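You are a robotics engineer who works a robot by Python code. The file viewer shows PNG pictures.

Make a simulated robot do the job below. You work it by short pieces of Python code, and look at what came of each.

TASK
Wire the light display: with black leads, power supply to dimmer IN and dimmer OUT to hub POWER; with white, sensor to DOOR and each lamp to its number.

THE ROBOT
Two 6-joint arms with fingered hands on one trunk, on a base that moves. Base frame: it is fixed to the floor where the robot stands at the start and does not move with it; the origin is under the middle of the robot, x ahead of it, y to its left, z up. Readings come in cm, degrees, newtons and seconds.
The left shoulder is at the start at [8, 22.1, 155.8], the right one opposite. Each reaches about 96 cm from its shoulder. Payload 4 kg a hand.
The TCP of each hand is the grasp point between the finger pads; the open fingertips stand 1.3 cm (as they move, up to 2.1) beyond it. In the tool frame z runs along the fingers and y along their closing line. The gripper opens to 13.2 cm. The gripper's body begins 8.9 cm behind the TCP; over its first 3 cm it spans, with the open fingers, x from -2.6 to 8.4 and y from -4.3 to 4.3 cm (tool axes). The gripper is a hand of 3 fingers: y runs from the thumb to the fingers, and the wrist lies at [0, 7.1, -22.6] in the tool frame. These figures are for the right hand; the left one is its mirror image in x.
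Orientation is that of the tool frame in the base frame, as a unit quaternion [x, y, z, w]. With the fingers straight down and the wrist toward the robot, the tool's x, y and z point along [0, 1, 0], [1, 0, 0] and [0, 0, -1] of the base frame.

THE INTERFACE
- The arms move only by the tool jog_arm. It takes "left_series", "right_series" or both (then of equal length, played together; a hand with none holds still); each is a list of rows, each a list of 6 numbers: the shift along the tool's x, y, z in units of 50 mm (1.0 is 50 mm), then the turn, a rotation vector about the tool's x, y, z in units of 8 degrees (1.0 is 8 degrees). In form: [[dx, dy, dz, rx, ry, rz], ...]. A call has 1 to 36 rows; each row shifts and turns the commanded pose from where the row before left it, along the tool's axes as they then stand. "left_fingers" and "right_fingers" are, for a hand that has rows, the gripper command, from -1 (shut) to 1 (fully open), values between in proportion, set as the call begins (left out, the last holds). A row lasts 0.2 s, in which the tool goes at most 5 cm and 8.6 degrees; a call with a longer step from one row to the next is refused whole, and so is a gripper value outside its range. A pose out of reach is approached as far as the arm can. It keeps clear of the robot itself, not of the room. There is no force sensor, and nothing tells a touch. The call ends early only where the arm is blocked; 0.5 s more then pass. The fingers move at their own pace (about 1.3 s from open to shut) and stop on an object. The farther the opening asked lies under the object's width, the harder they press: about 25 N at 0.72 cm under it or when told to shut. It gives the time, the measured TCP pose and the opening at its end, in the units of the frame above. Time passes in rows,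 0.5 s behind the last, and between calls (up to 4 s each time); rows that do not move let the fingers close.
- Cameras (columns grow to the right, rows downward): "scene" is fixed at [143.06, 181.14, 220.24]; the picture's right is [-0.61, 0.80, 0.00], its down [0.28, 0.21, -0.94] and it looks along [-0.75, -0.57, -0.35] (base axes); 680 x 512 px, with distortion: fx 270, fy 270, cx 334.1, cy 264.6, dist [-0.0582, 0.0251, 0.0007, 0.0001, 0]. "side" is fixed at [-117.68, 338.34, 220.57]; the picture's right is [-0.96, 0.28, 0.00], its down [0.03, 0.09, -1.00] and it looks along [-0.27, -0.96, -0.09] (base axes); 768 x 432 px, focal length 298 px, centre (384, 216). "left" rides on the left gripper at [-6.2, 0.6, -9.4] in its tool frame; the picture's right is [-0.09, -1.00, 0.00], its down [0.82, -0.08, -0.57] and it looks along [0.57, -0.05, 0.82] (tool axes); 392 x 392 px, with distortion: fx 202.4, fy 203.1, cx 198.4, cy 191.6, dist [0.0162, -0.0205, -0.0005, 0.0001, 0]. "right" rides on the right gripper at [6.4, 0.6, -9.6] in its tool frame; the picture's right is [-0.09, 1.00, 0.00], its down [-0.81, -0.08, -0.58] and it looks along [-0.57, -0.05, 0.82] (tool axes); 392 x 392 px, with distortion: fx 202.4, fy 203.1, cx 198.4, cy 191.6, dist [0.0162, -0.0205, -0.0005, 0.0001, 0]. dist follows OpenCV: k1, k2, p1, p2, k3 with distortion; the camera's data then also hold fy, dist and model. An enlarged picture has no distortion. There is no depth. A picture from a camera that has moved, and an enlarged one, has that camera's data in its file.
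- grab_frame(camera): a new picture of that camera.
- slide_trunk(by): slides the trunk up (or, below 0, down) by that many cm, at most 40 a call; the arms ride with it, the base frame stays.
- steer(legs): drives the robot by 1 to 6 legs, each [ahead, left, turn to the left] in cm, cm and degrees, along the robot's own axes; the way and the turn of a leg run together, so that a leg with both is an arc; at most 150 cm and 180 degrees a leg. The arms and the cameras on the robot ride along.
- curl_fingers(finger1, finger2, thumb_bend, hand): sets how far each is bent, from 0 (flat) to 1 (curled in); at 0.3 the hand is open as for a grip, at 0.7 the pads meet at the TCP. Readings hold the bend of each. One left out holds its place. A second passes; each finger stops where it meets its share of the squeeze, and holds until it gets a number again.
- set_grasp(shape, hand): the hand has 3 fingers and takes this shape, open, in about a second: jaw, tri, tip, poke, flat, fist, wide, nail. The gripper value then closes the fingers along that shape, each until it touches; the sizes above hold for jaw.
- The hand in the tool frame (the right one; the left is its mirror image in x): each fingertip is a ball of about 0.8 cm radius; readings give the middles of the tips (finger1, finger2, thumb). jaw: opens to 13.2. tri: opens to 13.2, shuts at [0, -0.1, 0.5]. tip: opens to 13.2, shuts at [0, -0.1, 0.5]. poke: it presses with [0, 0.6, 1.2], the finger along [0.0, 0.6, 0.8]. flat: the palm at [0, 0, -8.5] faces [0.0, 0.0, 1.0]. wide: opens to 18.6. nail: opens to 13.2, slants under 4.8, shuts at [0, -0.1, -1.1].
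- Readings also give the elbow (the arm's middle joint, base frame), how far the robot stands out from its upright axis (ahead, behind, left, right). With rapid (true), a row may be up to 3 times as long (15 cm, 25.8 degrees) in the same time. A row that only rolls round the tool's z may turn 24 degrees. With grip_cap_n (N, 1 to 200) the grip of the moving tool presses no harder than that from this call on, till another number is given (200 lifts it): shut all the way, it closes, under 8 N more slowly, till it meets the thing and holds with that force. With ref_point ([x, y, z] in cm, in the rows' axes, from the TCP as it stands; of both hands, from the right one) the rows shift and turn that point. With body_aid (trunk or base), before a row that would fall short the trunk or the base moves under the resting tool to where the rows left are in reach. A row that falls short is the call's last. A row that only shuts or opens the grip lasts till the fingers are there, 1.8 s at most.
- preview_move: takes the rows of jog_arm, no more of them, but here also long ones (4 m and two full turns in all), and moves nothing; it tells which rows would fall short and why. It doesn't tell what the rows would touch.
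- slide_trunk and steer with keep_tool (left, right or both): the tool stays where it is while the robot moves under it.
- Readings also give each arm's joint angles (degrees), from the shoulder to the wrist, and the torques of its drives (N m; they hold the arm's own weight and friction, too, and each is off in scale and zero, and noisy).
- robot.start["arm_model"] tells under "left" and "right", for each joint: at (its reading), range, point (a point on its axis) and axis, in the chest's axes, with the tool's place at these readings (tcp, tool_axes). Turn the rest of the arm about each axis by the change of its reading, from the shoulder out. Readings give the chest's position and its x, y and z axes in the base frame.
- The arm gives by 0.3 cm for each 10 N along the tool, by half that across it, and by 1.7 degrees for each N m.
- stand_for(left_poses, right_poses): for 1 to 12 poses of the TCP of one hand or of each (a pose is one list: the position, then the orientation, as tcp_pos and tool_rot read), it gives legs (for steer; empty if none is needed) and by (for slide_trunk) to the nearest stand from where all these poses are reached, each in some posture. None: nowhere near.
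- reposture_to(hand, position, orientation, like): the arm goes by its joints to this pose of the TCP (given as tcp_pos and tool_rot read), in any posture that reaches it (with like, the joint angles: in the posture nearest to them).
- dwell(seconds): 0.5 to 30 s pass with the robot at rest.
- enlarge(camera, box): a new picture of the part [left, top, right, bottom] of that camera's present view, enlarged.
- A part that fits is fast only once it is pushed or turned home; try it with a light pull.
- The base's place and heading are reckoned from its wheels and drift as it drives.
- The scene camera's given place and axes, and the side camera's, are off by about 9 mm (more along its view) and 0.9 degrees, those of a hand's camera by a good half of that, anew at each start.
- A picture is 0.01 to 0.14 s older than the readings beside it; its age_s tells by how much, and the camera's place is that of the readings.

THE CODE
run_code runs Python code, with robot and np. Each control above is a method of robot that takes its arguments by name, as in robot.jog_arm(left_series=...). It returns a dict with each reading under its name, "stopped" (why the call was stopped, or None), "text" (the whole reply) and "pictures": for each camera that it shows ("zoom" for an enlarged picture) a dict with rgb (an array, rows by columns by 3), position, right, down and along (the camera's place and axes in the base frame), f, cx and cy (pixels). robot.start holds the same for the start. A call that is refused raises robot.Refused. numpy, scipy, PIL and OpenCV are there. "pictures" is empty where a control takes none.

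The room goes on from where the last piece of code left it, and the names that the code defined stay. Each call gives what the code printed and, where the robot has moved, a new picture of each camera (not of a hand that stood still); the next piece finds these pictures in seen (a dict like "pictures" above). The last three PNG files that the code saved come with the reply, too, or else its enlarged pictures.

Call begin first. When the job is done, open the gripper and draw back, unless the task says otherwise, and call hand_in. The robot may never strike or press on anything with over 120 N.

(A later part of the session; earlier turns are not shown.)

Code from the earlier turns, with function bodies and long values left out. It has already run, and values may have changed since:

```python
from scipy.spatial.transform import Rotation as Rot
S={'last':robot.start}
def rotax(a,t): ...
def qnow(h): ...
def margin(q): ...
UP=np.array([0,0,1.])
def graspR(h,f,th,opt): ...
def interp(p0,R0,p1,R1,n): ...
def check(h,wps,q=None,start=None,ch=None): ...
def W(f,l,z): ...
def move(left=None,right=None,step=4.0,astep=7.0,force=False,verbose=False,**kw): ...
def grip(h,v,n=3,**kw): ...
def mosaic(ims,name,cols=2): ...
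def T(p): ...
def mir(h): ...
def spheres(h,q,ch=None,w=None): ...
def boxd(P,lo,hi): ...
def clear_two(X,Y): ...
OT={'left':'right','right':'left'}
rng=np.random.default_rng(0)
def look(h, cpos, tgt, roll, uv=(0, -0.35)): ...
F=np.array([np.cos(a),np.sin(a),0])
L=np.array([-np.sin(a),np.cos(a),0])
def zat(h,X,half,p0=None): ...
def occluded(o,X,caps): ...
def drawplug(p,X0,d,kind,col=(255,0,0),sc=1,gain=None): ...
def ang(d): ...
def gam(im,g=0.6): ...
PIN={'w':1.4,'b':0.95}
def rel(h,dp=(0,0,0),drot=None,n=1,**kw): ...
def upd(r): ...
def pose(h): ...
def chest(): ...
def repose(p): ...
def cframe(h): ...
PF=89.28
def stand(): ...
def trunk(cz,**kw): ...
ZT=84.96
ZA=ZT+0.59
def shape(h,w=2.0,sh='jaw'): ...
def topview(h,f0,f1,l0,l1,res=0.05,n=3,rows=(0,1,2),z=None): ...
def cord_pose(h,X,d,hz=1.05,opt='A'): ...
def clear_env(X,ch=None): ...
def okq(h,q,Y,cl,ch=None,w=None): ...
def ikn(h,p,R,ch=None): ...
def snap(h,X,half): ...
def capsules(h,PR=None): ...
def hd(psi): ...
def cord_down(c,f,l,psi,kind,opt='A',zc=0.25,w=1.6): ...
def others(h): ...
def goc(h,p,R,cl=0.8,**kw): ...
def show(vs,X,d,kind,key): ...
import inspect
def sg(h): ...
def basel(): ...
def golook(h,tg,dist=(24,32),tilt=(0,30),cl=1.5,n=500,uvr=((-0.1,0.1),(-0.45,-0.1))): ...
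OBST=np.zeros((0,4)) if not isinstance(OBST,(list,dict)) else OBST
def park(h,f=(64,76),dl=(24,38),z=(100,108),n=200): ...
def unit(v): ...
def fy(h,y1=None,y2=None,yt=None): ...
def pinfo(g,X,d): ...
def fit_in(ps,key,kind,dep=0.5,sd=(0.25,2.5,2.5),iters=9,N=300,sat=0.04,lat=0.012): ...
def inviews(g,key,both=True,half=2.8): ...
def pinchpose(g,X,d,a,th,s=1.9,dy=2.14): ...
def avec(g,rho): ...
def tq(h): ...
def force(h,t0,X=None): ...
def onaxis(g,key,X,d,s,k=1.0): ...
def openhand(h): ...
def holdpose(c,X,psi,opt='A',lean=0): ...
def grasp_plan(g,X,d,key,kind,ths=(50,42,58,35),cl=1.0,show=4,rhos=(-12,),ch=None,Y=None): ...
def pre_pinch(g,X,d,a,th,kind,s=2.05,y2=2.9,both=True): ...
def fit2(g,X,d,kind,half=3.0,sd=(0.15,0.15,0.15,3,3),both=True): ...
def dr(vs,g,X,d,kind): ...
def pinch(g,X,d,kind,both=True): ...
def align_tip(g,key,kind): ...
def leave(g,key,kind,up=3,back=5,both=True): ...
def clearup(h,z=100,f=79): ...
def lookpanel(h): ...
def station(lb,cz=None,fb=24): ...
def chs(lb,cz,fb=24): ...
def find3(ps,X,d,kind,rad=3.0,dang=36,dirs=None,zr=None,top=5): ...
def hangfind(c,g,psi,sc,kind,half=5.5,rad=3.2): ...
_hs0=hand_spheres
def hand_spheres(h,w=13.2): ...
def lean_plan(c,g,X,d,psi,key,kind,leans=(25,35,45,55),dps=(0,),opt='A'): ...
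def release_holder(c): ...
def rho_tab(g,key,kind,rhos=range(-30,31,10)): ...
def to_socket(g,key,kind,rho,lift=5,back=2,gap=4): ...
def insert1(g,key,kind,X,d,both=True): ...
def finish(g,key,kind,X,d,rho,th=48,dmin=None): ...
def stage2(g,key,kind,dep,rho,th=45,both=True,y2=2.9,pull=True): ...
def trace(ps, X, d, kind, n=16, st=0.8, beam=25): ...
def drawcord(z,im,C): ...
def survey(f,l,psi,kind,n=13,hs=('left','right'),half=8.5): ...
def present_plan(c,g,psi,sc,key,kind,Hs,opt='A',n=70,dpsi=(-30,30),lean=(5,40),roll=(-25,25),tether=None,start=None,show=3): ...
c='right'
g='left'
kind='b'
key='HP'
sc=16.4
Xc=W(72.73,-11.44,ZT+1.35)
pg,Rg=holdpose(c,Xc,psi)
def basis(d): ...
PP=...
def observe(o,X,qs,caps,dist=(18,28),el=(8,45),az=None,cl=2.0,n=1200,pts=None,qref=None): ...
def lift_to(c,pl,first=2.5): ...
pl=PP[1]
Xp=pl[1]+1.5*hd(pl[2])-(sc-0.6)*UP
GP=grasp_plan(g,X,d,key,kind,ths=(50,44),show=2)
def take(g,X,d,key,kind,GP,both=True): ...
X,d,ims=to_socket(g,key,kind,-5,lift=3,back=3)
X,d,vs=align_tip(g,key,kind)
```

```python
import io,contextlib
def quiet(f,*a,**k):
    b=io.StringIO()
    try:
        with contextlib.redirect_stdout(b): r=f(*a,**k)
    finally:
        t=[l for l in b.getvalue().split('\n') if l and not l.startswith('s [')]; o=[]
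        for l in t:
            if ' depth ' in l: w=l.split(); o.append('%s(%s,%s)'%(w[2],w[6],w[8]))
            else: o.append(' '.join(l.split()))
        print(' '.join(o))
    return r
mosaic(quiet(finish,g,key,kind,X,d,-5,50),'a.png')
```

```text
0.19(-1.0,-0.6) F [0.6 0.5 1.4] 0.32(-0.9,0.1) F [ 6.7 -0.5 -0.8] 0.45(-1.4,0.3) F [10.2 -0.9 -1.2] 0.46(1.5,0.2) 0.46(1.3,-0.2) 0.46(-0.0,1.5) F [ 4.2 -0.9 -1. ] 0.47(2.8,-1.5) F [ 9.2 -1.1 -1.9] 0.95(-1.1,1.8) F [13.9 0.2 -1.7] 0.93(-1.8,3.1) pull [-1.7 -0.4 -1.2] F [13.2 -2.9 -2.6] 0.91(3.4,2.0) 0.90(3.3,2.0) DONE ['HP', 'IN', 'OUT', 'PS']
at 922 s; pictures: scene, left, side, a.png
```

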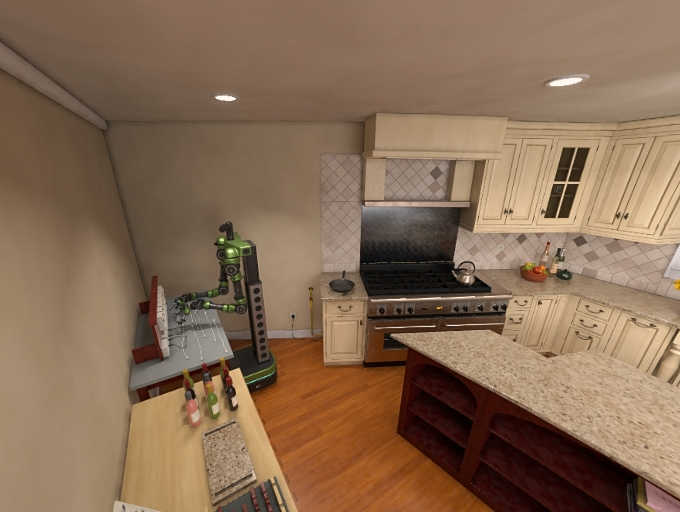

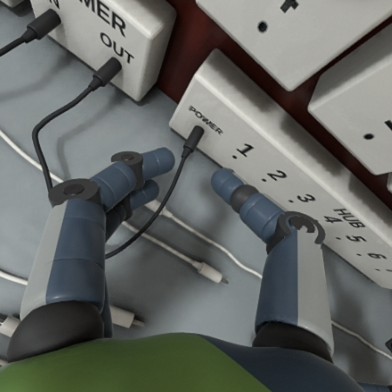

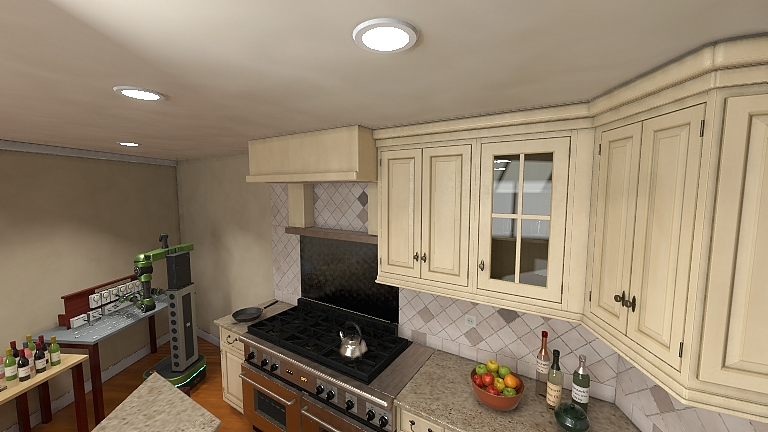

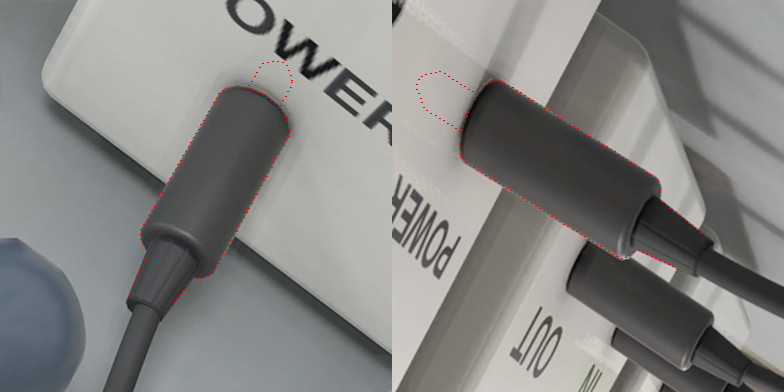

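```python
def stage2(g,key,kind,dep,rho,th=45,both=True,y2=2.9,pull=True):
    fy(g,1.75,y2,1.75); vs=inviews(g,key,both); X,d,dep=fit_in(vs,key,kind,dep,sd=(0.12,3,3))
    p,R=pinchpose(g,X,unit(d+0.3*F),avec(g,rho),th,3.1,1.75); far=np.linalg.norm(p-pose(g)[0])>3
    move(**{g:([(p-2*R[:,2],R)] if far else [])+[(p,R)]},step=1.2,astep=4)
    vs=inviews(g,key,both); X,d,dep=fit_in(vs,key,kind,dep,sd=(0.08,2,2)); p,R=pinchpose(g,X,unit(d+0.3*F),avec(g,rho),th,3.1,1.75)
    if np.linalg.norm(p-pose(g)[0])>0.1: move(**{g:[(p,R)]},step=1,astep=4)
    t0=tq(g); fy(g,1.15,None,1.2); fy(g,0.62,None,0.68); f=force(g,t0); pulled=not pull
    def look_(sd=0.14):
        X,d,dp=fit_in(inviews(g,key,both),key,kind,dep,sd=(sd,2,2)); s=pinfo(g,X,d); print('   F',f.round(1)); return X,d,dp,s,np.degrees(np.arccos(min(1,d@F)))
    for k in range(12):
        X,d,dep,s,tilt=look_(); home=dep>PIN[kind]-0.05
        if f[0]>24 or s<2.6 or k==11: break
        if home and f[0]>10 and not pulled:
            for j in range(3):
                if f[0]<-1.2: break
                rel(g,-0.042*(f[0]+2.5)*F,n=2); f=force(g,t0)
            print('pull'); pulled=True; continue
        if home and f[0]>9 and tilt<1.8: break
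        st=0.42 if not home else float(np.clip(0.05*(12-f[0]),0,0.6)); rel(g,st*F+onaxis(g,key,X,d,s,0.7),n=2); f=force(g,t0); dep=min(dep+0.15,PIN[kind])
    rel(g,-0.04*max(f[0]-5,0)*F,n=1); f=force(g,t0); X,d,dep,s,tilt=look_(0.06)
    if tilt>1.5: rel(g,onaxis(g,key,X,d,s,0.8),n=1)
    fy(g,1.9,None,1.9); vs=inviews(g,key,both); X,d,dep=fit_in(vs,key,kind,dep,sd=(0.1,2,2)); return X,d,dep,vs
X,d,dep,vs=quiet(stage2,g,key,kind,0.9,-5,th=50,pull=False)
ims=leave(g,key,kind)
clearup(g,102,76); openhand(g); clearup('right',104,76)
mosaic(ims,'a.png')
```

```text
0.91(3.2,1.9) 0.91(3.4,2.1) 0.93(1.1,2.8) F [1. 0.8 0.3] 0.97(-0.1,0.4) F [10.3 0.6 0.6] 0.95(1.6,-0.1) F [ 8.7 -1.6 1.8] 0.94(2.4,-0.7)
HP depth 0.94 of 0.95  yaw 2.3 pitch -0.8  s 0.75
DONE ['HP', 'IN', 'OUT', 'PS']
at 935 s; pictures: scene, right, left, side, a.png
```

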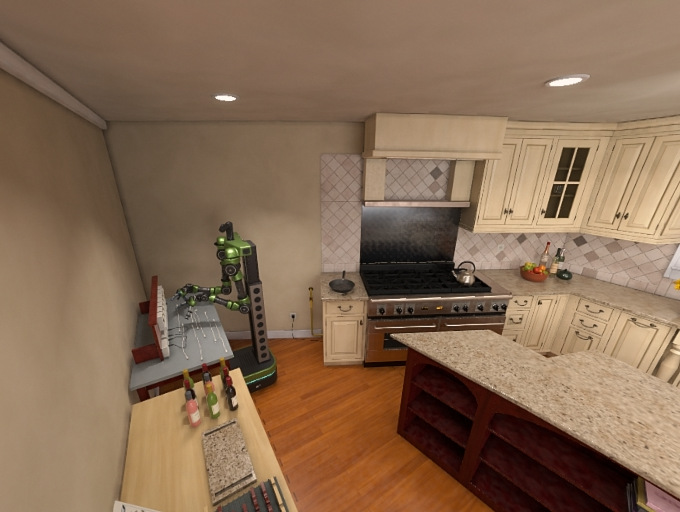

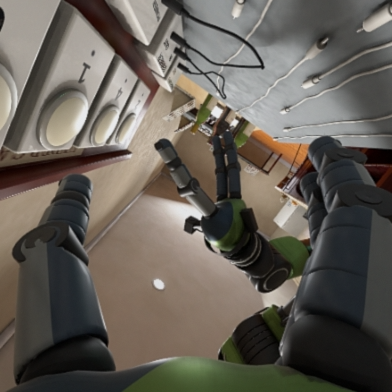

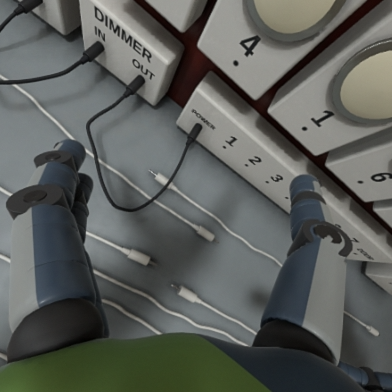

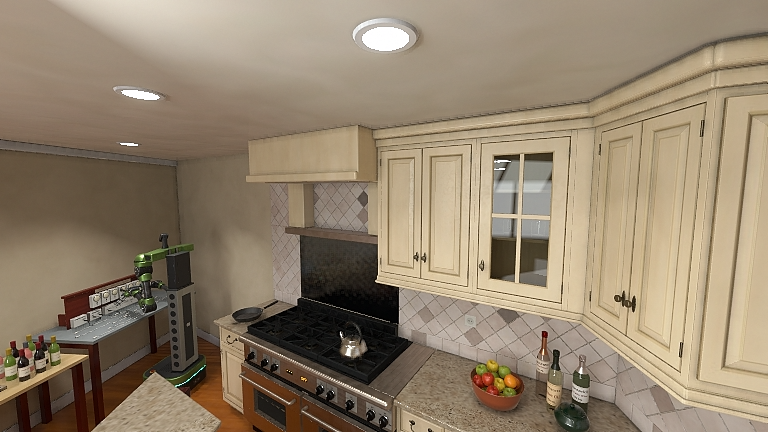

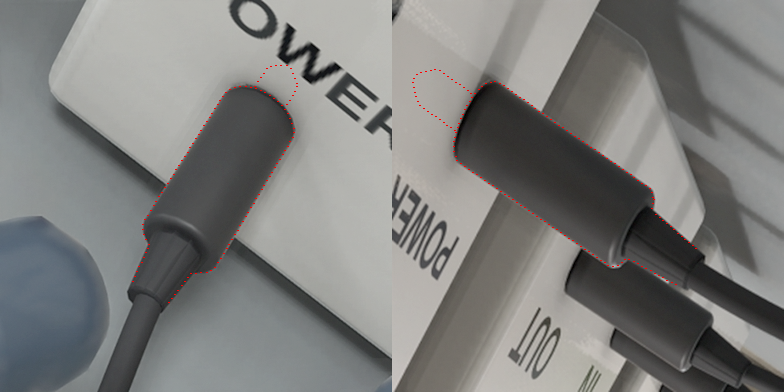

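```python
def goto(lb,cz=None):
    for h in ('left','right'):
        if S['last'][h+'_shape']!='jaw' or S['last'][h+'_width']<12: openhand(h)
        t=T(pose(h)[0]); Xs=spheres(h,qnow(h)); tt=T(Xs[:,:3])
        if (tt[:,0]+Xs[:,3]).max()>84 or (tt[:22,2]-Xs[:22,3]).min()<97 or abs(t[1]-basel())>36: park(h,f=(62,72),dl=(12,30),z=(103,110))
    if cz and cz>chest()[0][2]: trunk(cz); cz=None
    if cz:
        for h in ('left','right'): clearup(h,100+chest()[0][2]-cz,76)
    station(lb,cz)
def overview(f,l,rng_=(48,90,-85,-25),res=0.08,h=None):
    h=h or ('right' if l<basel() else 'left'); o=OT[h]
    golook(h,W(f,l,ZT),dist=(28,34),tilt=(5,30)); return topview(h,*rng_,res)
goto(-42,146)
mosaic([overview(72,-58,(52,90,-85,-30))],'a.png',1)
```

```text
stand (array([ 23.96, -42.14, 145.79]), np.float64(-0.8099957340856107))
right locate ['H1t', 'L1t', 'L4t', 'L6t'] shift [-0.07  0.21  0.  ] [ 0.02 -0.02  0.04] res 0.1
at 941 s; pictures: scene, right, left, side, a.png
```

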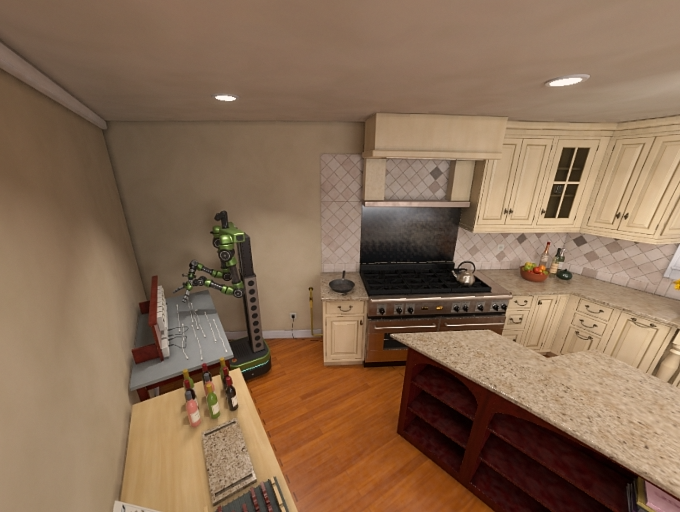

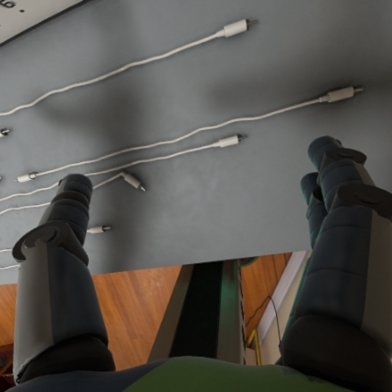

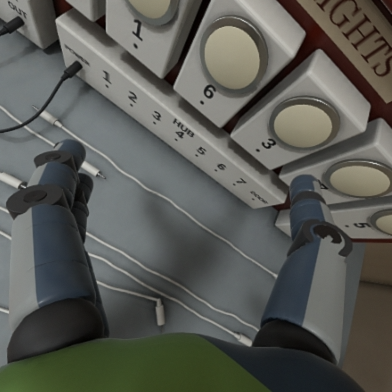

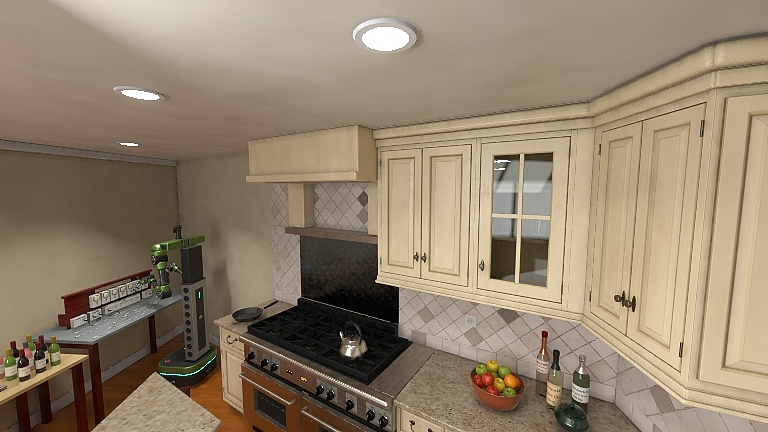

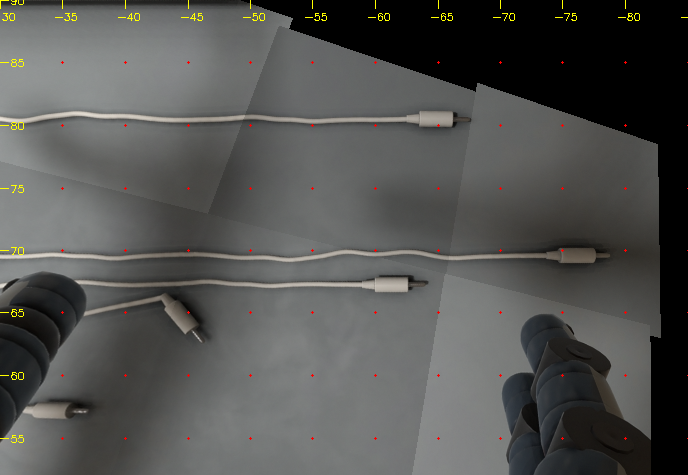

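```python
def envnotable(Xs):
    P=T(Xs[:,:3]); r=Xs[:,3]
    return np.min([boxd(P,[PF,-69,70],[130,20,94.7])-r, boxd(P,[PF,-64,97],[130,1.5,110.5])-r,boxd(P,[PF-0.9,-63,103.2],[130,1,109.8])-r,boxd(P,[91.5,-73,70],[130,24,121])-r,boxd(P,[40,43,0],[140,150,114])-r])
def pick_opts(f,l,psi,ch=None):
    for c in ('left','right'):
        for opt in 'AB':
            pg,Rg=cord_pose(c,W(f,l,0),hd(psi),opt=opt); q=ikn(c,pg,Rg,ch); q2=ikn(c,pg+4*UP,Rg,ch)
            if q is None or q2 is None: continue
            Xs=spheres(c,q,ch,2.0); print(c,opt,q.round(0),'m %.0f env %.1f plugs %.1f'%(min(margin(q),margin(q2)),envnotable(Xs),clear_two(Xs,np.array(OBST))),'fingers to %.0f'%ang(Rg[:,1])[0])
def hang(c,key,kind,f,l,psi,sc,Hs,opt='A',hz=None,tether=None,dpsi=(-35,35),w=1.6,oaz=None,dry=False):
    g=OT[c]; shape(c,w,'nail')
    pg,Rg=cord_pose(c,W(f,l,0),hd(psi),opt=opt) if hz is None else holdpose(c,W(f,l,ZT+hz),psi,opt)
    PP=present_plan(c,g,psi,sc,key,kind,Hs,opt=opt,tether=tether,start=(pg,Rg),n=250,dpsi=dpsi,lean=(-15,35),roll=(-25,25),show=0)
    for pl in PP:
        mid=interp(pg,Rg,pl[5],pl[6],2)[0]; ck=check(c,[(pg+2*UP,Rg),(pg+2*UP+(pl[5]-pg-2*UP)*[0.35,0.35,0.6],mid[1]),(pl[5],pl[6])],q=ikn(c,pg,Rg),start=(pg,Rg))
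        if ck['margin']>2 and ck['err']<0.1 and ck['jump']<30: break
    else: raise RuntimeError('no presentation')
    print('H',T(pl[1]).round(1),'psi %.0f lean %.0f roll %.0f'%pl[2:5],pl[7].round(0),'| a',ang(pl[8][2])[0].round(0),pl[8][3].round(0),'two %.1f'%pl[8][4])
    if dry: return
    Xp=pl[1]+2*hd(pl[2])-(sc-0.6)*UP; az=ang(pl[8][2])[0]+180
    observe(g,Xp+2*UP,[ikn(c,pg,Rg),ikn(c,pg+5*UP,Rg),pl[7]],[],dist=(20,27),el=(20,45),az=oaz or (az-45,az+45),qref=pl[8][3])
    if hz is None: z=cord_down(c,f,l,psi,kind,opt,zc=0.22,w=w)
    else: goc(c,pg+4*UP,Rg,0.5); move(**{c:[(pg+1.5*UP,Rg),(pg,Rg)]},step=1.2); z=zat(c,W(f,l,ZT+hz),3.5)
    grip(c,-0.985,n=5,grip_cap_n=8); rel(c,2*UP,n=4); ims=[z,zat(c,W(f,l,ZT+2.5),5)]; S['pl']=pl
    lift_to(c,pl,0.8)
    X,d,vs=hangfind(c,g,pl[2],sc,kind,rad=3.6); return X,d,ims+[drawplug(z,X,d,kind) for z in vs]
kind='w'; key='SE'; c='left'; g='right'
pick_opts(80.4,-53,-90)
X,d,ims=hang(c,key,kind,80.4,-53,-90,13.2,lambda:W(rng.uniform(73,78),rng.uniform(-58,-52),ZT+15.5))
GP=grasp_plan(g,X,d,key,kind,ths=(50,44),show=2)
mosaic(ims,'a.png')
```

```text
left A [ -38.   25.   62.  -29.  -57. -132.] m 37 env 2.5 plugs 31.7 fingers to -180
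right A [ -12.   34.   47.    8. -120.   13.] m -13 env -4.7 plugs 31.5 fingers to 0
right B [ -15.    8.   85.  -11.  -55. -162.] m 8 env 2.5 plugs 36.2 fingers to -180
H [ 73.3 -58.  100.5] psi -70 lean 23 roll -11 [ -41.   17.   97.  -17.  -82. -111.] | a 150.0 [  5.  20.  74.  36. -95. 157.] two 2.3
cord [ 80.42 -53.    85.18] -92.0 73
tips z [0.93 0.96 1.12]
find3 [0.72, 0.63, 0.63] fit [ 74.34 -61.15  85.34] [ 32.51 -58.8 ] 0.49 vs pred [ 0.24 -0.67 -1.92]
th 50 a [149. -15.] q [ 17.   8.  82.  58. -87. 129.] two 5.0 env 0.4 dq 64
th 50 a [158. -19.] q [ 15.   9.  82.  55. -91. 123.] two 3.8 env 0.4 dq 59
at 973 s; pictures: scene, right, left, side, a.png
```

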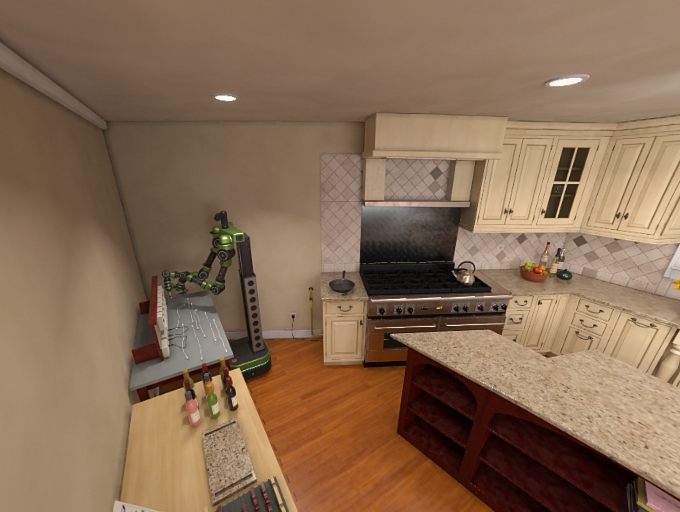

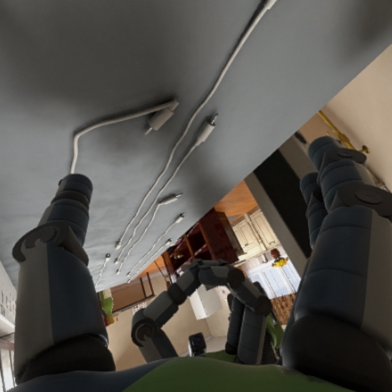

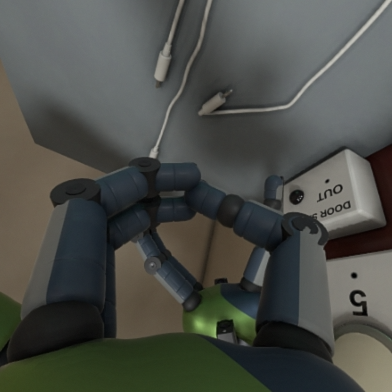

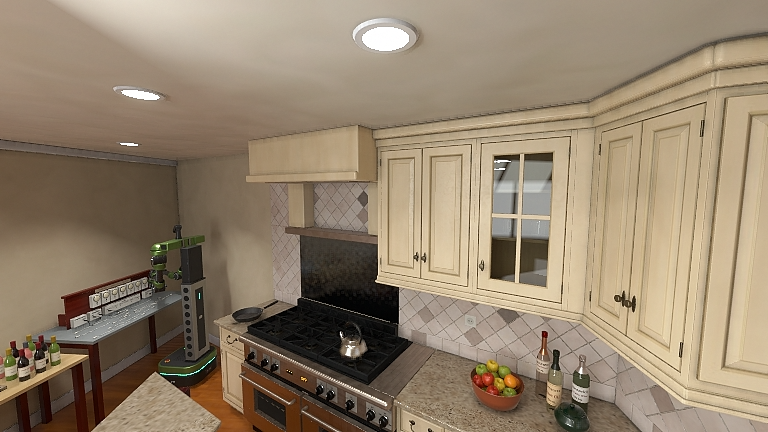

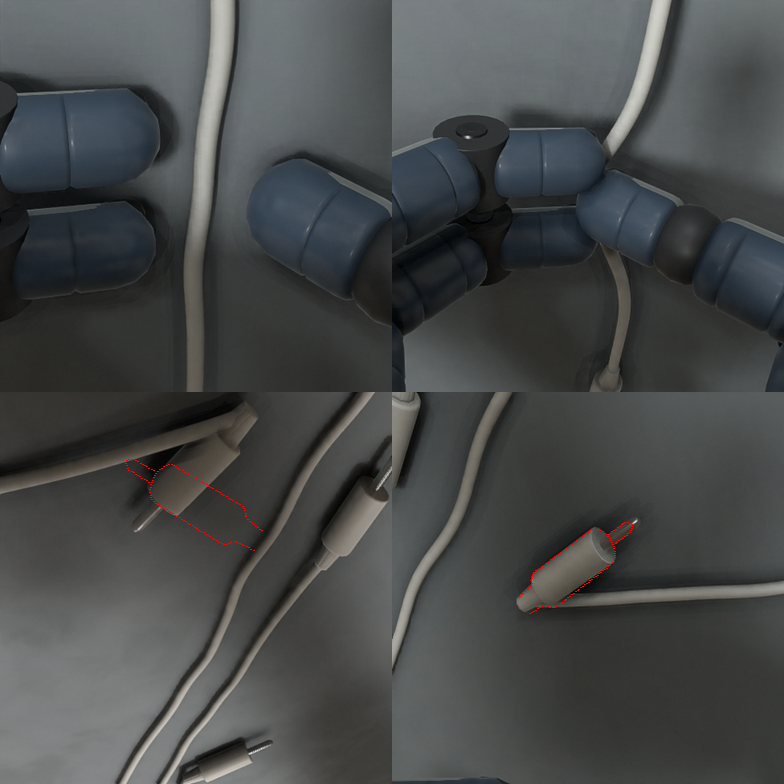

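```python
openhand('left')
X,d,C,ims=survey(74.5,-60.5,40,'w',n=8)
print(T(X),ang(d))
for b in (0.85,0.92,1.0):
    r=upd(robot.curl_fingers(hand='right',finger2=b)); print(b,r['right_bend'],r['right_fingertips'][1])
print(fy('right',2.0,None,2.0))
z=zat('left',pose('right')[0]-3*pose('right')[1][:,2],7)
mosaic(ims+[z,cframe('right')['rgb']],'a.png')
```

```text
find3 [0.64, 0.62, 0.55] fit [ 74.28 -60.83  85.6 ] [68.87  0.09] 0.68 vs pred [-0.22 -0.33 -0.05]
h at 2.0: 0.64
 s 6.8 [ 72.92 -67.23   0.2 ] psi 97
 s 8.4 [ 73.12 -68.81   0.21] psi 102
[ 74.28 -60.83  85.6 ] [68.87  0.09]
0.85 [0.3, 0.71, 0.3] [-1.22, 0.67, 0.35]
0.92 [0.3, 0.89, 0.3] [-1.24, -1.94, -2.35]
1.0 [0.3, 1.0, 0.3] [-1.17, -2.17, -4.45]
[[ 1.17  2.4   0.64]
 [-1.3  -2.18 -4.4 ]
 [ 0.06 -2.07  0.41]]
at 981 s; pictures: scene, right, left, side, a.png
```

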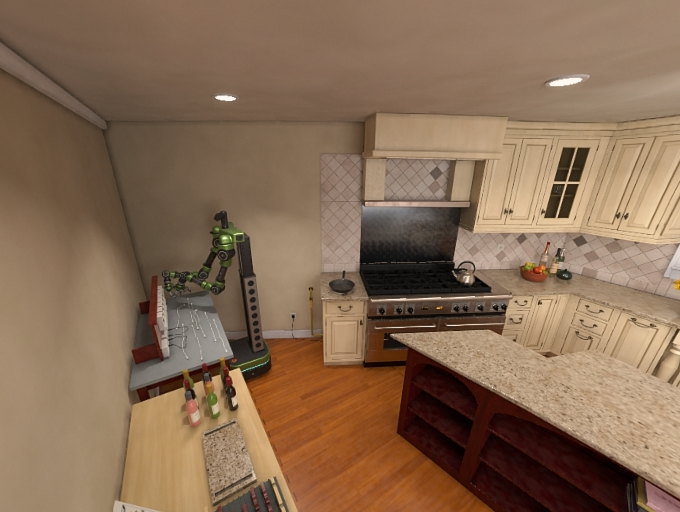

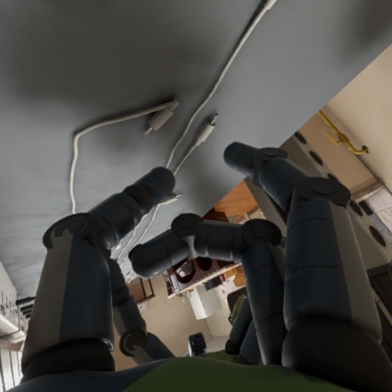

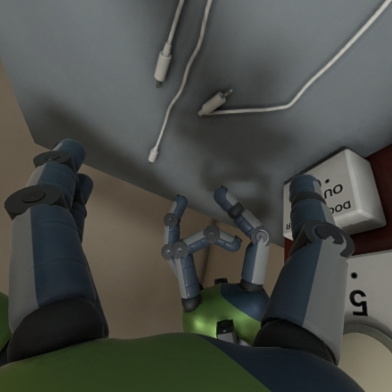

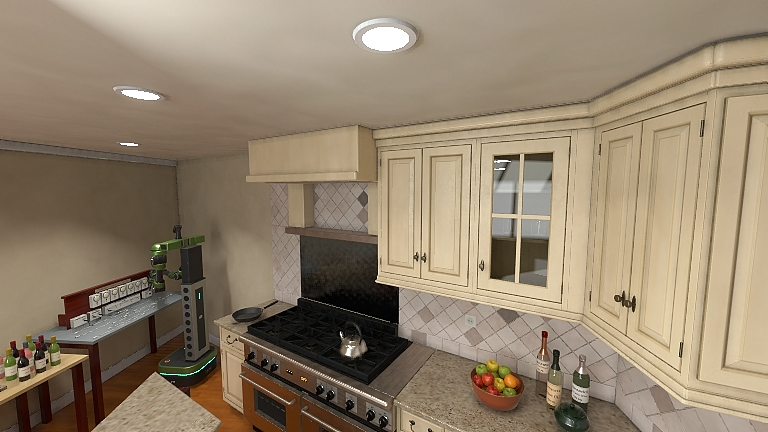

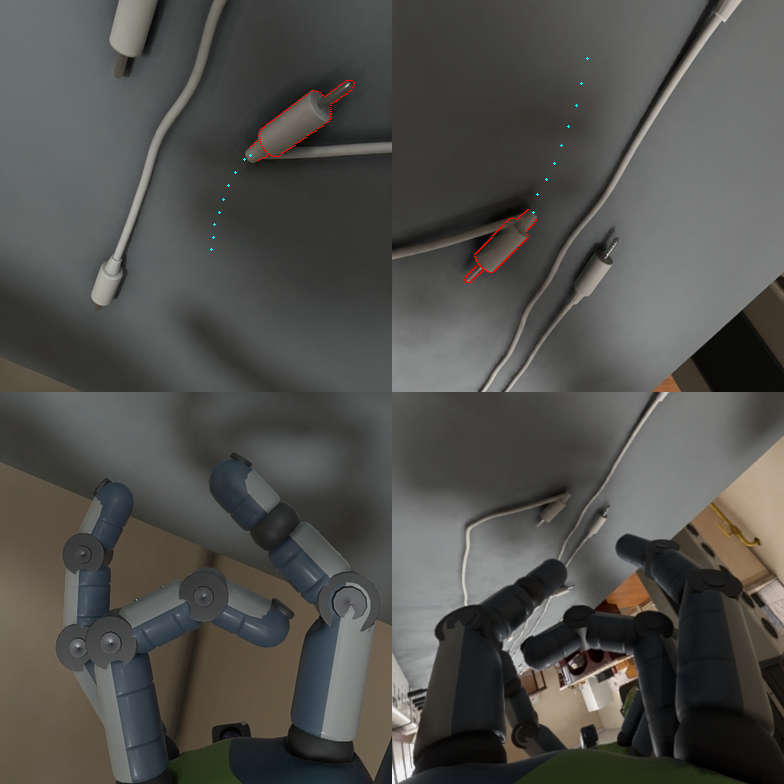

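```python
src=inspect.getsource(trace).replace("beam=25)","beam=25,e0=None)").replace("[X-3.6*d],-d)]","[X-3.6*d],-d if e0 is None else e0)]"); exec(src)
openhand('right')
ws=[repose(zat(h,W(77,-57,ZT+0.5),9)) for h in ('left','right')]; C=trace(ws,X,d,'w',18,e0=hd(35))
for k in range(5,18,2): print(' s %.1f'%(3.6+0.8*k),(T(C[k])-[0,0,ZT]).round(2),'psi %.0f'%ang(unit(C[k-1]-C[k+1]))[0])
mosaic([drawcord(z,drawplug(z,X,d,'w'),C) for z in ws],'a.png')
```

```text
s 7.6 [ 74.01 -60.38   0.85] psi -125
 s 9.2 [ 75.18 -59.34   0.59] psi -138
 s 10.8 [ 76.49 -58.43   0.44] psi -152
 s 12.4 [ 77.97 -57.86   0.51] psi -166
 s 14.0 [ 79.55 -57.64   0.58] psi -170
 s 15.6 [ 80.84 -56.83   0.54] psi -112
 s 17.2 [ 80.71 -55.27   0.28] psi -85
at 982 s; pictures: scene, right, side, a.png
```

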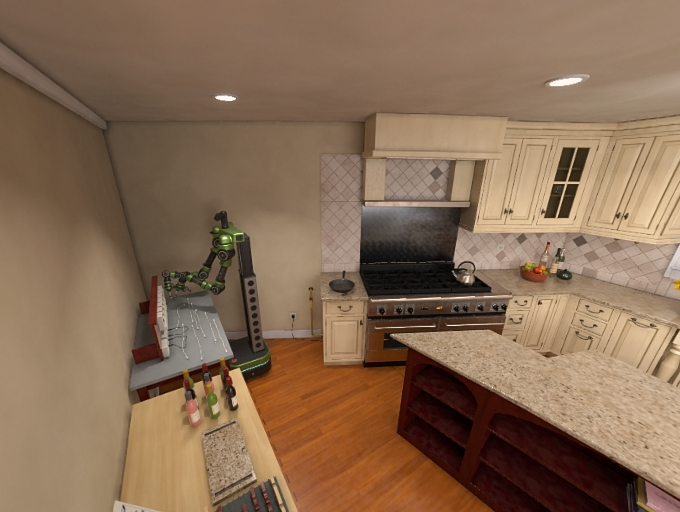

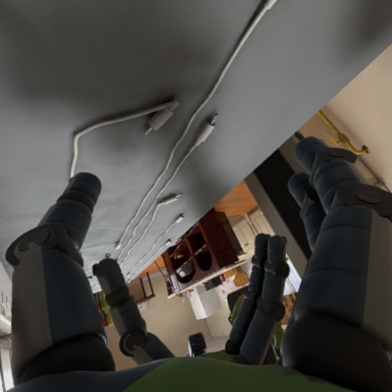

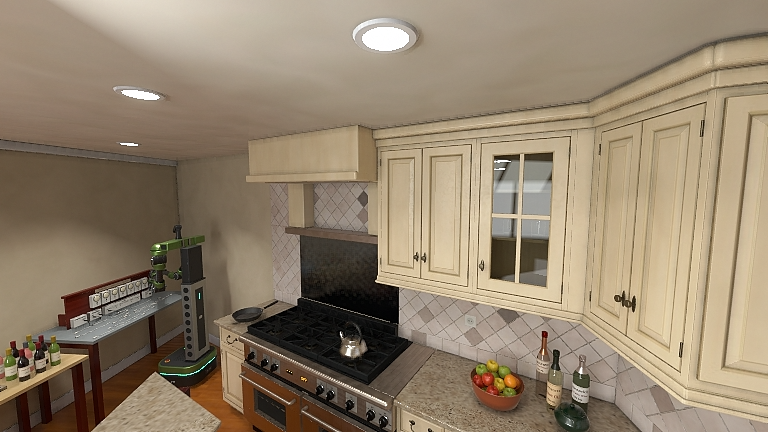

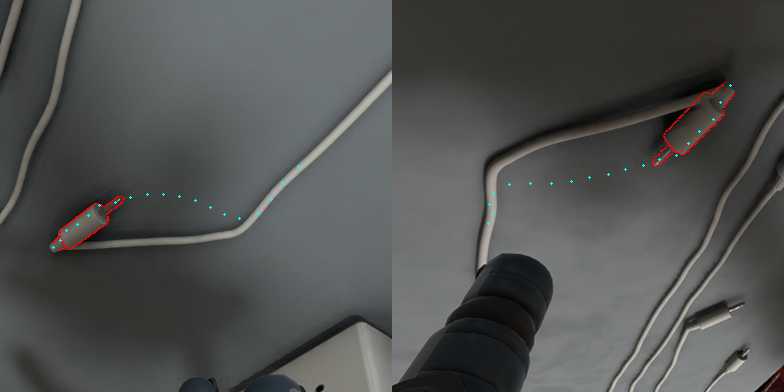

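```python
def chew(c,up=2.4,down=1.25):
    grip(c,-0.985,n=5,grip_cap_n=8); rel(c,up*UP,n=5); H=pose(c)[0]+pose(c)[1]@np.array([0,0,-1.12])
    grip(c,1.3/6.6-1,n=3); ims=[zat(c,H,3.2),zat(OT[c],H,3.2)]
    rel(c,-down*UP,n=2); grip(c,-0.985,n=4,grip_cap_n=8); rel(c,1.5*UP,n=3); ims+=[zat(c,H,3.2),zat(OT[c],H,3.2)]; return ims
pg,Rg=cord_pose(c,W(80.6,-55.2,0),hd(-88))
z=cord_down(c,80.6,-55.2,-88,kind,'A',zc=0.22,w=1.6)
mosaic([gam(i['rgb'],0.7) for i in chew(c)],'a.png')
```

```text
cord [ 80.8  -55.19  85.18] -90.0 72
tips z [0.94 0.82 0.98]
at 998 s; pictures: scene, right, left, side, a.png
```

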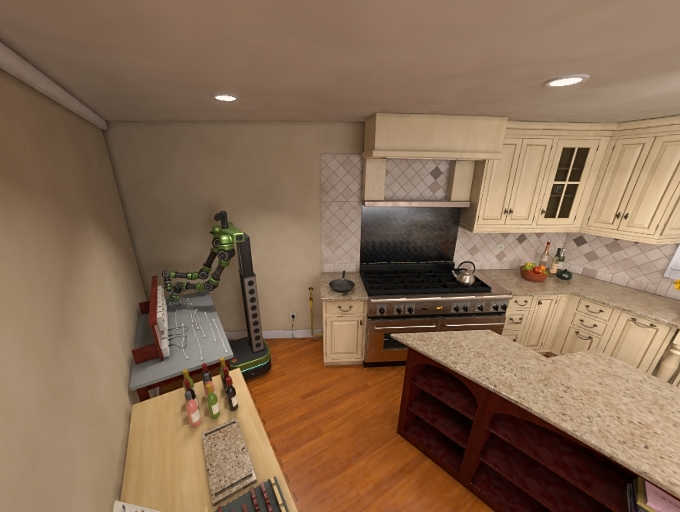

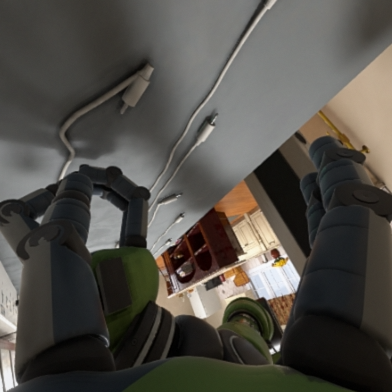

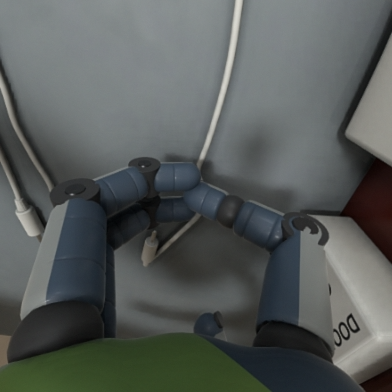

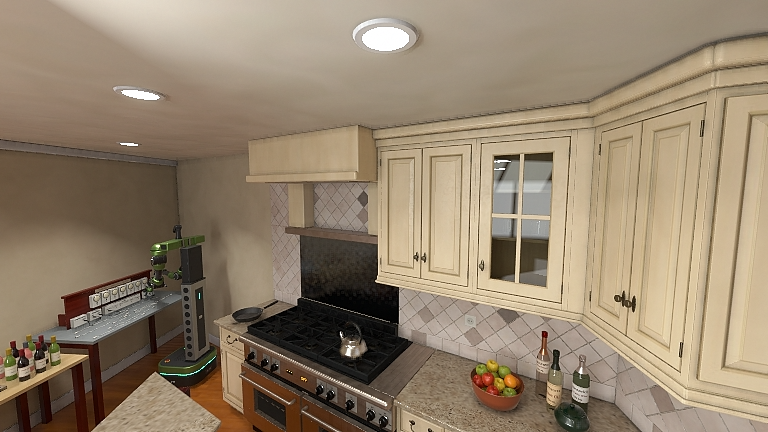

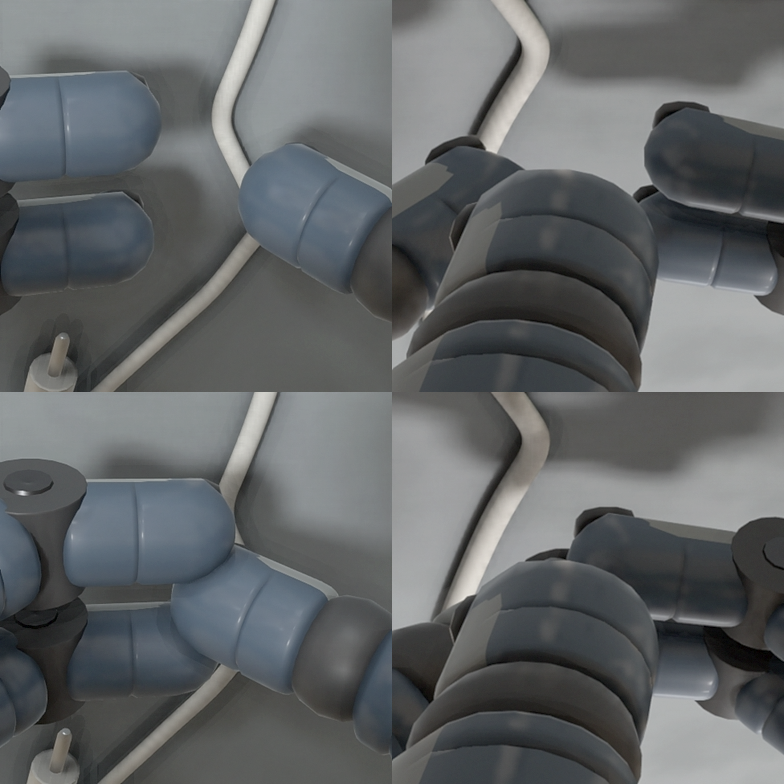

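```python
HM={}
_hs1=hand_spheres
def hand_spheres(h,w=13.2):
    m=HM.get(h)
    if m is None: return _hs1(h,w)
    s=_hs0(h,13.2 if m=='press' else min(w,2.4)); s[:,:3]*=mir(h)
    cur=lambda x:[(x,-2.2,-4.4,1.0),(x,0,-3.2,1.1),(x,1.8,-3.9,1.0),(x,3.6,-4.7,1.25),(x,3.1,-7,1.3)]
    s[5:10]=cur(-1.2)
    if m=='press': s[0:5]=cur(1.2); s[10]=(0,-7.5,0.42,0.85)
    s[:,:3]*=mir(h); return s
_caps0=capsules
def capsules(h,PR=None):
    C=_caps0(h,PR)
    if S['last'][h+'_shape']!='fingers': return C
    P,R=PR or pose(h); ft=np.array(S['last'][h+'_fingertips']); b=S['last'][h+'_bend']; out=[]
    for t,bb in zip(ft[:2],b[:2]):
        a_=np.array([t[0],np.interp(bb,[0.3,0.6,0.7,0.8,1],[6.9,3.9,2.6,1.5,0]),np.interp(bb,[0.3,0.6,0.7,0.8,1],[-1.6,-1.2,-0.8,-1.3,-3.2])]); b_=np.array([t[0],np.interp(bb,[0.3,0.6,0.7,1],[6,4.8,4.4,3.6]),np.interp(bb,[0.3,0.7,1],[-5,-4,-4.7])])
        out+=[(t,a_,0.88),(a_,b_,0.98),(b_,np.array([t[0],2.6,-9.5]),1.05)]
    k=np.clip((0.7-b[2])/0.4,0,1); a_=np.array([0,-4.5*(1-k)-6.0*k,-4.1*(1-k)-4.8*k]); out+=[(ft[2],a_,0.93),(a_,np.array([0,-2.5,-9.5]),1.1)]
    return [(P+R@a_,P+R@b_,r_) for a_,b_,r_ in out]
_open0=openhand
def openhand(h): HM.pop(h,None); return _open0(h)
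THB=np.array([0,-7.5,0.42])
def presspose(c,B,az,slope,tilt=0,tb=None):
    R=graspR(c,hd(az),90-slope,'B'); R=rotax(R[:,2],np.radians(tilt*sg(c)))@R; return B-R@(THB if tb is None else tb),R
def tipped(X,d,t=18):
    d0=unit(d*[1,1,0]); Xn=X+0.54*np.sin(np.radians(t))*d0; Xn[2]=ZT+0.04+0.54*np.cos(np.radians(t)); return Xn,np.cos(np.radians(t))*d0-np.sin(np.radians(t))*UP
def press_plan(g,X,d,key,kind,ch=None,show=3,ths=(42,35),rolls=(0,)):
    c=OT[g]; old=dict(HM); HM[g]='pinchc'; HM[c]='press'; Xt,dt=tipped(X,d); d0=unit(d*[1,1,0]); B=X+1.25*d0; B[2]=ZT+1.12; psi=ang(d0)[0]; ob=np.array(OBST); out=[]; gs=[]
    try:
        for th in ths:
          for ro in rolls:
            a=rotax(d0,np.radians(ro))@(-UP); p,R=pinchpose(g,Xt,dt,a,th,2.05); q=ikn(g,p,R,ch); q2=ikn(g,p-5*R[:,2],R,ch)
            if q is None or q2 is None or min(margin(q),margin(q2))<3 or max(q[4],q2[4])>-12 or np.abs(q-q2).max()>40: continue
            Xs=np.vstack([spheres(g,x,ch,2.4) for x in (q,q2)]); 
            if envnotable(Xs)>0.8 and clear_two(Xs,ob)>0.8 and clear_env(spheres(g,q2,ch,2.4),ch)>1: gs.append((th,a,q,Xs,min(margin(q),margin(q2))))
        for th,a,qg,Y,mg in gs[:2]:
            for da in range(-100,101,20):
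                for sl in (35,45,55):
                    p,R=presspose(c,B,psi+180+da,sl); q=ikn(c,p,R,ch); q2=ikn(c,p+4*UP,R,ch)
                    if q is None or q2 is None or min(margin(q),margin(q2))<5 or max(q[4],q2[4])>-14 or np.abs(q-q2).max()>30: continue
                    Xs=spheres(c,q,ch); tip=Xs[10:11]; rest=np.delete(Xs,10,0); c2=clear_two(rest,Y); ce=min(clear_env(np.delete(Xs,[10,11],0),ch),clear_two(Xs,ob))
                    if c2>1.0 and ce>1.0 and clear_two(tip,Y)>0.3: out.append((min(c2,3)*2+min(ce,3)+0.15*min(margin(q),25)+0.15*min(mg,20)-0.015*abs(da)-0.05*abs(sl-45)-0.3*abs(th-42),th,a,psi+180+da,sl,qg,q,c2,ce))
    finally: HM.clear(); HM.update(old)
    out.sort(key=lambda x:-x[0])
    if show and not out: print(g,'none; grasps',len(gs))
    for o in out[:show]: print(g,'th',o[1],o[5].round(0),'| press az %.0f slope %d'%o[3:5],o[6].round(0),'two %.1f env %.1f'%o[7:9])
    return out
P,R=pose('left'); move(left=[(P+9*UP-6*F+6*L,R)]); openhand('left')
vs=[snap(h,X-1.3*d,4) for h in ('left','right')]
for z in vs: repose(z)
X,d,s=find3(vs,X,d,'w',rad=2,dirs=[hd(a_) for a_ in range(50,111,10)],zr=(-0.1,0.3),top=3)
PL=press_plan('right',X,d,key,kind)
mosaic([gam(drawplug(z,X,d,'w'),0.7) for z in vs],'a.png')
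```

```text
find3 [0.16, 0.15, 0.14] fit [ 70.95 -60.68  86.02] [85.01 12.12] 0.34 vs pred [-3.33  0.14  0.42]
right none; grasps 0
at 1002 s; pictures: scene, left, side, a.png
```

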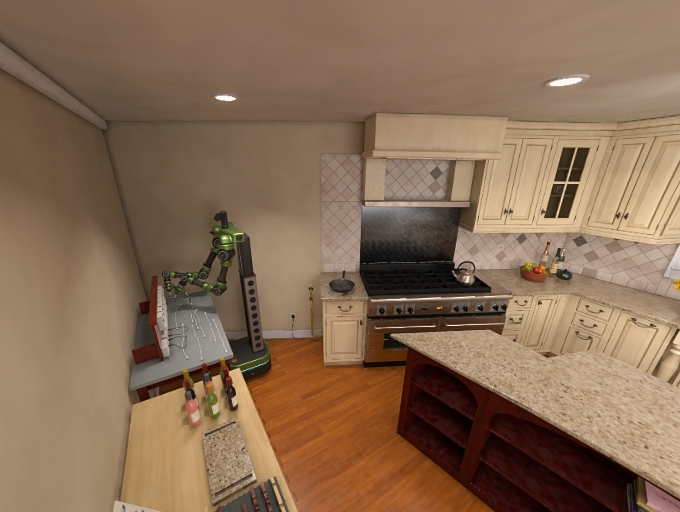

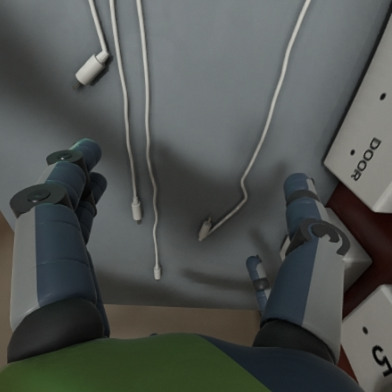

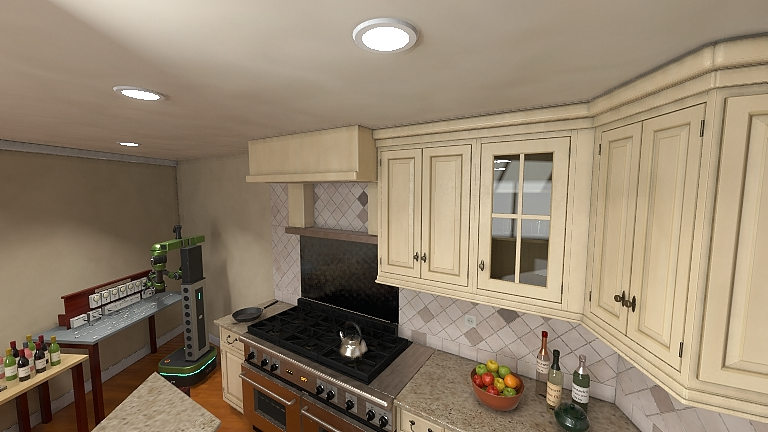

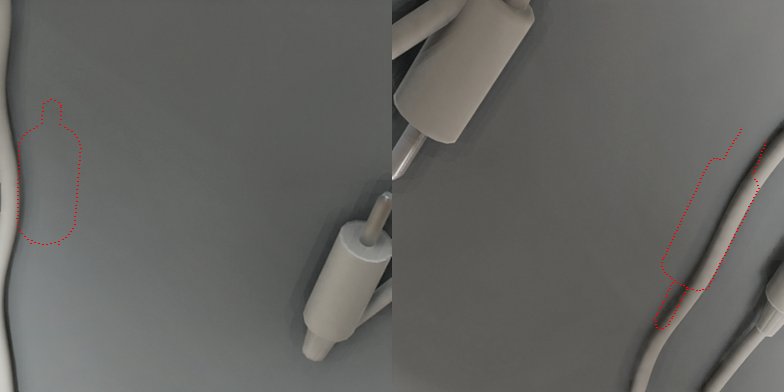

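```python
def findflat(f,l,psi,kind='w',rad=2.0,dpsi=24,hs=('left','right'),zr=(-0.1,0.35),pit=(0,)):
    X=W(f,l,ZA); d=hd(psi); vs=[snap(h,X-1.3*d,rad+2.8) for h in hs]
    for z in vs: repose(z)
    dirs=[np.cos(np.radians(p_))*hd(psi+a_)+np.sin(np.radians(p_))*UP for a_ in np.arange(-dpsi,dpsi+1,12) for p_ in pit]
    X,d,s=find3(vs,X,d,kind,rad=rad,dirs=dirs,zr=zr,top=3); return X,d,[gam(drawplug(z,X,d,kind),0.7) for z in vs]
X,d,ims=findflat(76.5,-62.5,75,rad=2.5)
Xt,dt=tipped(X,d); HM['right']='pinchc'
for lb in (-48,-42,-34,-26):
  for cz in (140,148,156):
    p,R=pinchpose('right',Xt,dt,-UP,42,2.05); ch=chs(lb,cz); q=ikn('right',p,R,ch); Xs=spheres('right',q,ch,2.4); print(lb,cz,q.round(0),round(envnotable(Xs),1),T(Xs[21,:3]).round(0))
HM.clear()
mosaic(ims,'a.png')
```

```text
find3 [1.3, 0.73, 0.71] fit [ 77.44 -63.05  85.67] [76.94  0.23] 0.74 vs pred [ 0.94 -0.55  0.12]
-48 140 [  10.   15.   82.   50. -125.   44.] 7.4 [ 79. -79. 106.]
-48 148 [  10.   17.   67.   44. -115.   32.] 7.4 [ 79. -79. 106.]
-48 156 [  10.   23.   43.   40. -102.   20.] 7.4 [ 79. -79. 106.]
-42 140 [  16.   18.   79.   47. -129.   37.] 7.4 [ 79. -79. 106.]
-42 148 [  16.   19.   63.   41. -119.   25.] 7.4 [ 79. -79. 106.]
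-42 156 [  16.   27.   37.   36. -104.   13.] 7.4 [ 79. -79. 106.]
-34 140 [  25.   23.   72.   41. -133.   27.] 7.4 [ 79. -79. 106.]
-34 148 [  25.   25.   54.   34. -121.   16.] 7.4 [ 79. -79. 106.]
Traceback (most recent call last):
  File "code168", line 10, in <module>
    p,R=pinchpose('right',Xt,dt,-UP,42,2.05); ch=chs(lb,cz); q=ikn('right',p,R,ch); Xs=spheres('right',q,ch,2.4); print(lb,cz,q.round(0),round(envnotable(Xs),1),T(Xs[21,:3]).round(0))
                                                                                       ~~~~~~~^^^^^^^^^^^^^^^^^^
  File "code19", line 10, in spheres
    c,C=ch or chest(); P,R,pts,axs=fk_chest(h,q,True)
                                   ~~~~~~~~^^^^^^^^^^
  File "code5", line 13, in fk_chest
    Ri=rotax(a,np.radians(q[k]-m['at'][i]))
                          ~^^^
TypeError: 'NoneType' object is not subscriptable
at 1002 s; pictures: 2076_zoom.png, 2077_zoom.png, 2078_zoom.png
```

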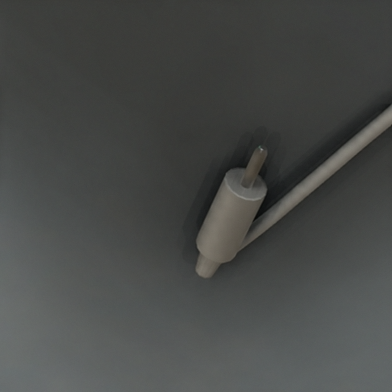

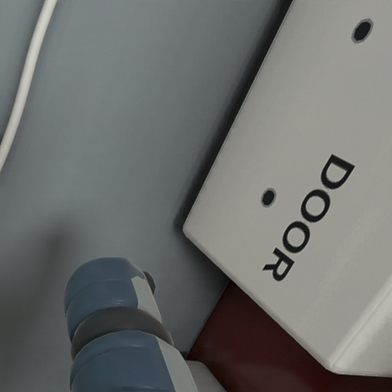

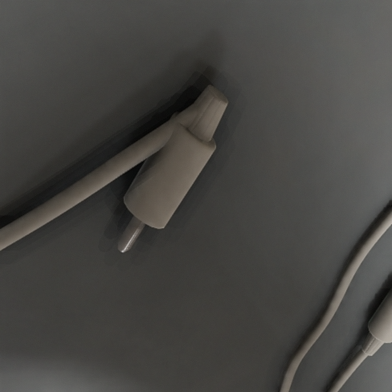

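```python
X0,d0=X.copy(),d.copy()
park('right',f=(62,72),dl=(22,34),z=(98,104)); trunk(156)
PL=press_plan('right',X0,d0,key,kind,rolls=(0,))
def press_setup(g,X,d,kind,pl):
    c=OT[g]; _,th,a,az,sl=pl[:5]; d0=unit(d*[1,1,0]); B=X+1.25*d0; B[2]=ZT+1.12
    for h in (g,c):
        if S['last'][h+'_shape']!='jaw' or S['last'][h+'_width']<12: openhand(h)
    upd(robot.curl_fingers(hand=g,finger1=0.5,finger2=1.0)); fy(g,2.0,None,2.0); upd(robot.curl_fingers(hand=g,finger2=1.0)); HM[g]='pinchc'
    upd(robot.curl_fingers(hand=c,finger1=1.0,finger2=1.0,thumb_bend=0.3)); upd(robot.curl_fingers(hand=c,finger1=1.0,finger2=1.0)); HM[c]='press'
    pg,Rg=pinchpose(g,*tipped(X,d),a,th,2.05); pc,Rc=presspose(c,B,az,sl)
    try: goc(c,pc+4*UP,Rc,0.8); goc(g,pg-2.5*Rg[:,2]+3*UP,Rg,0.8)
    except RuntimeError as e: print(e); goc(g,pg-2.5*Rg[:,2]+3*UP,Rg,0.8); goc(c,pc+4*UP,Rc,0.8)
    X,d,vs=fit2(g,X,d,kind,half=3.4,sd=(0.25,0.25,0.1,3,2)); return X,d,vs
X,d,vs=press_setup(g,X0,d0,kind,PL[0]); print(S['last']['left_fingertips'])
mosaic([gam(i,0.7) for i in dr(vs,c,X,d,kind)],'a.png')
```

```text
right none; grasps 0
Traceback (most recent call last):
  File "code169", line 14, in <module>
    X,d,vs=press_setup(g,X0,d0,kind,PL[0]); print(S['last']['left_fingertips'])
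                                    ~~^^^
IndexError: list index out of range
at 1006 s; pictures: scene, right, left, side
```

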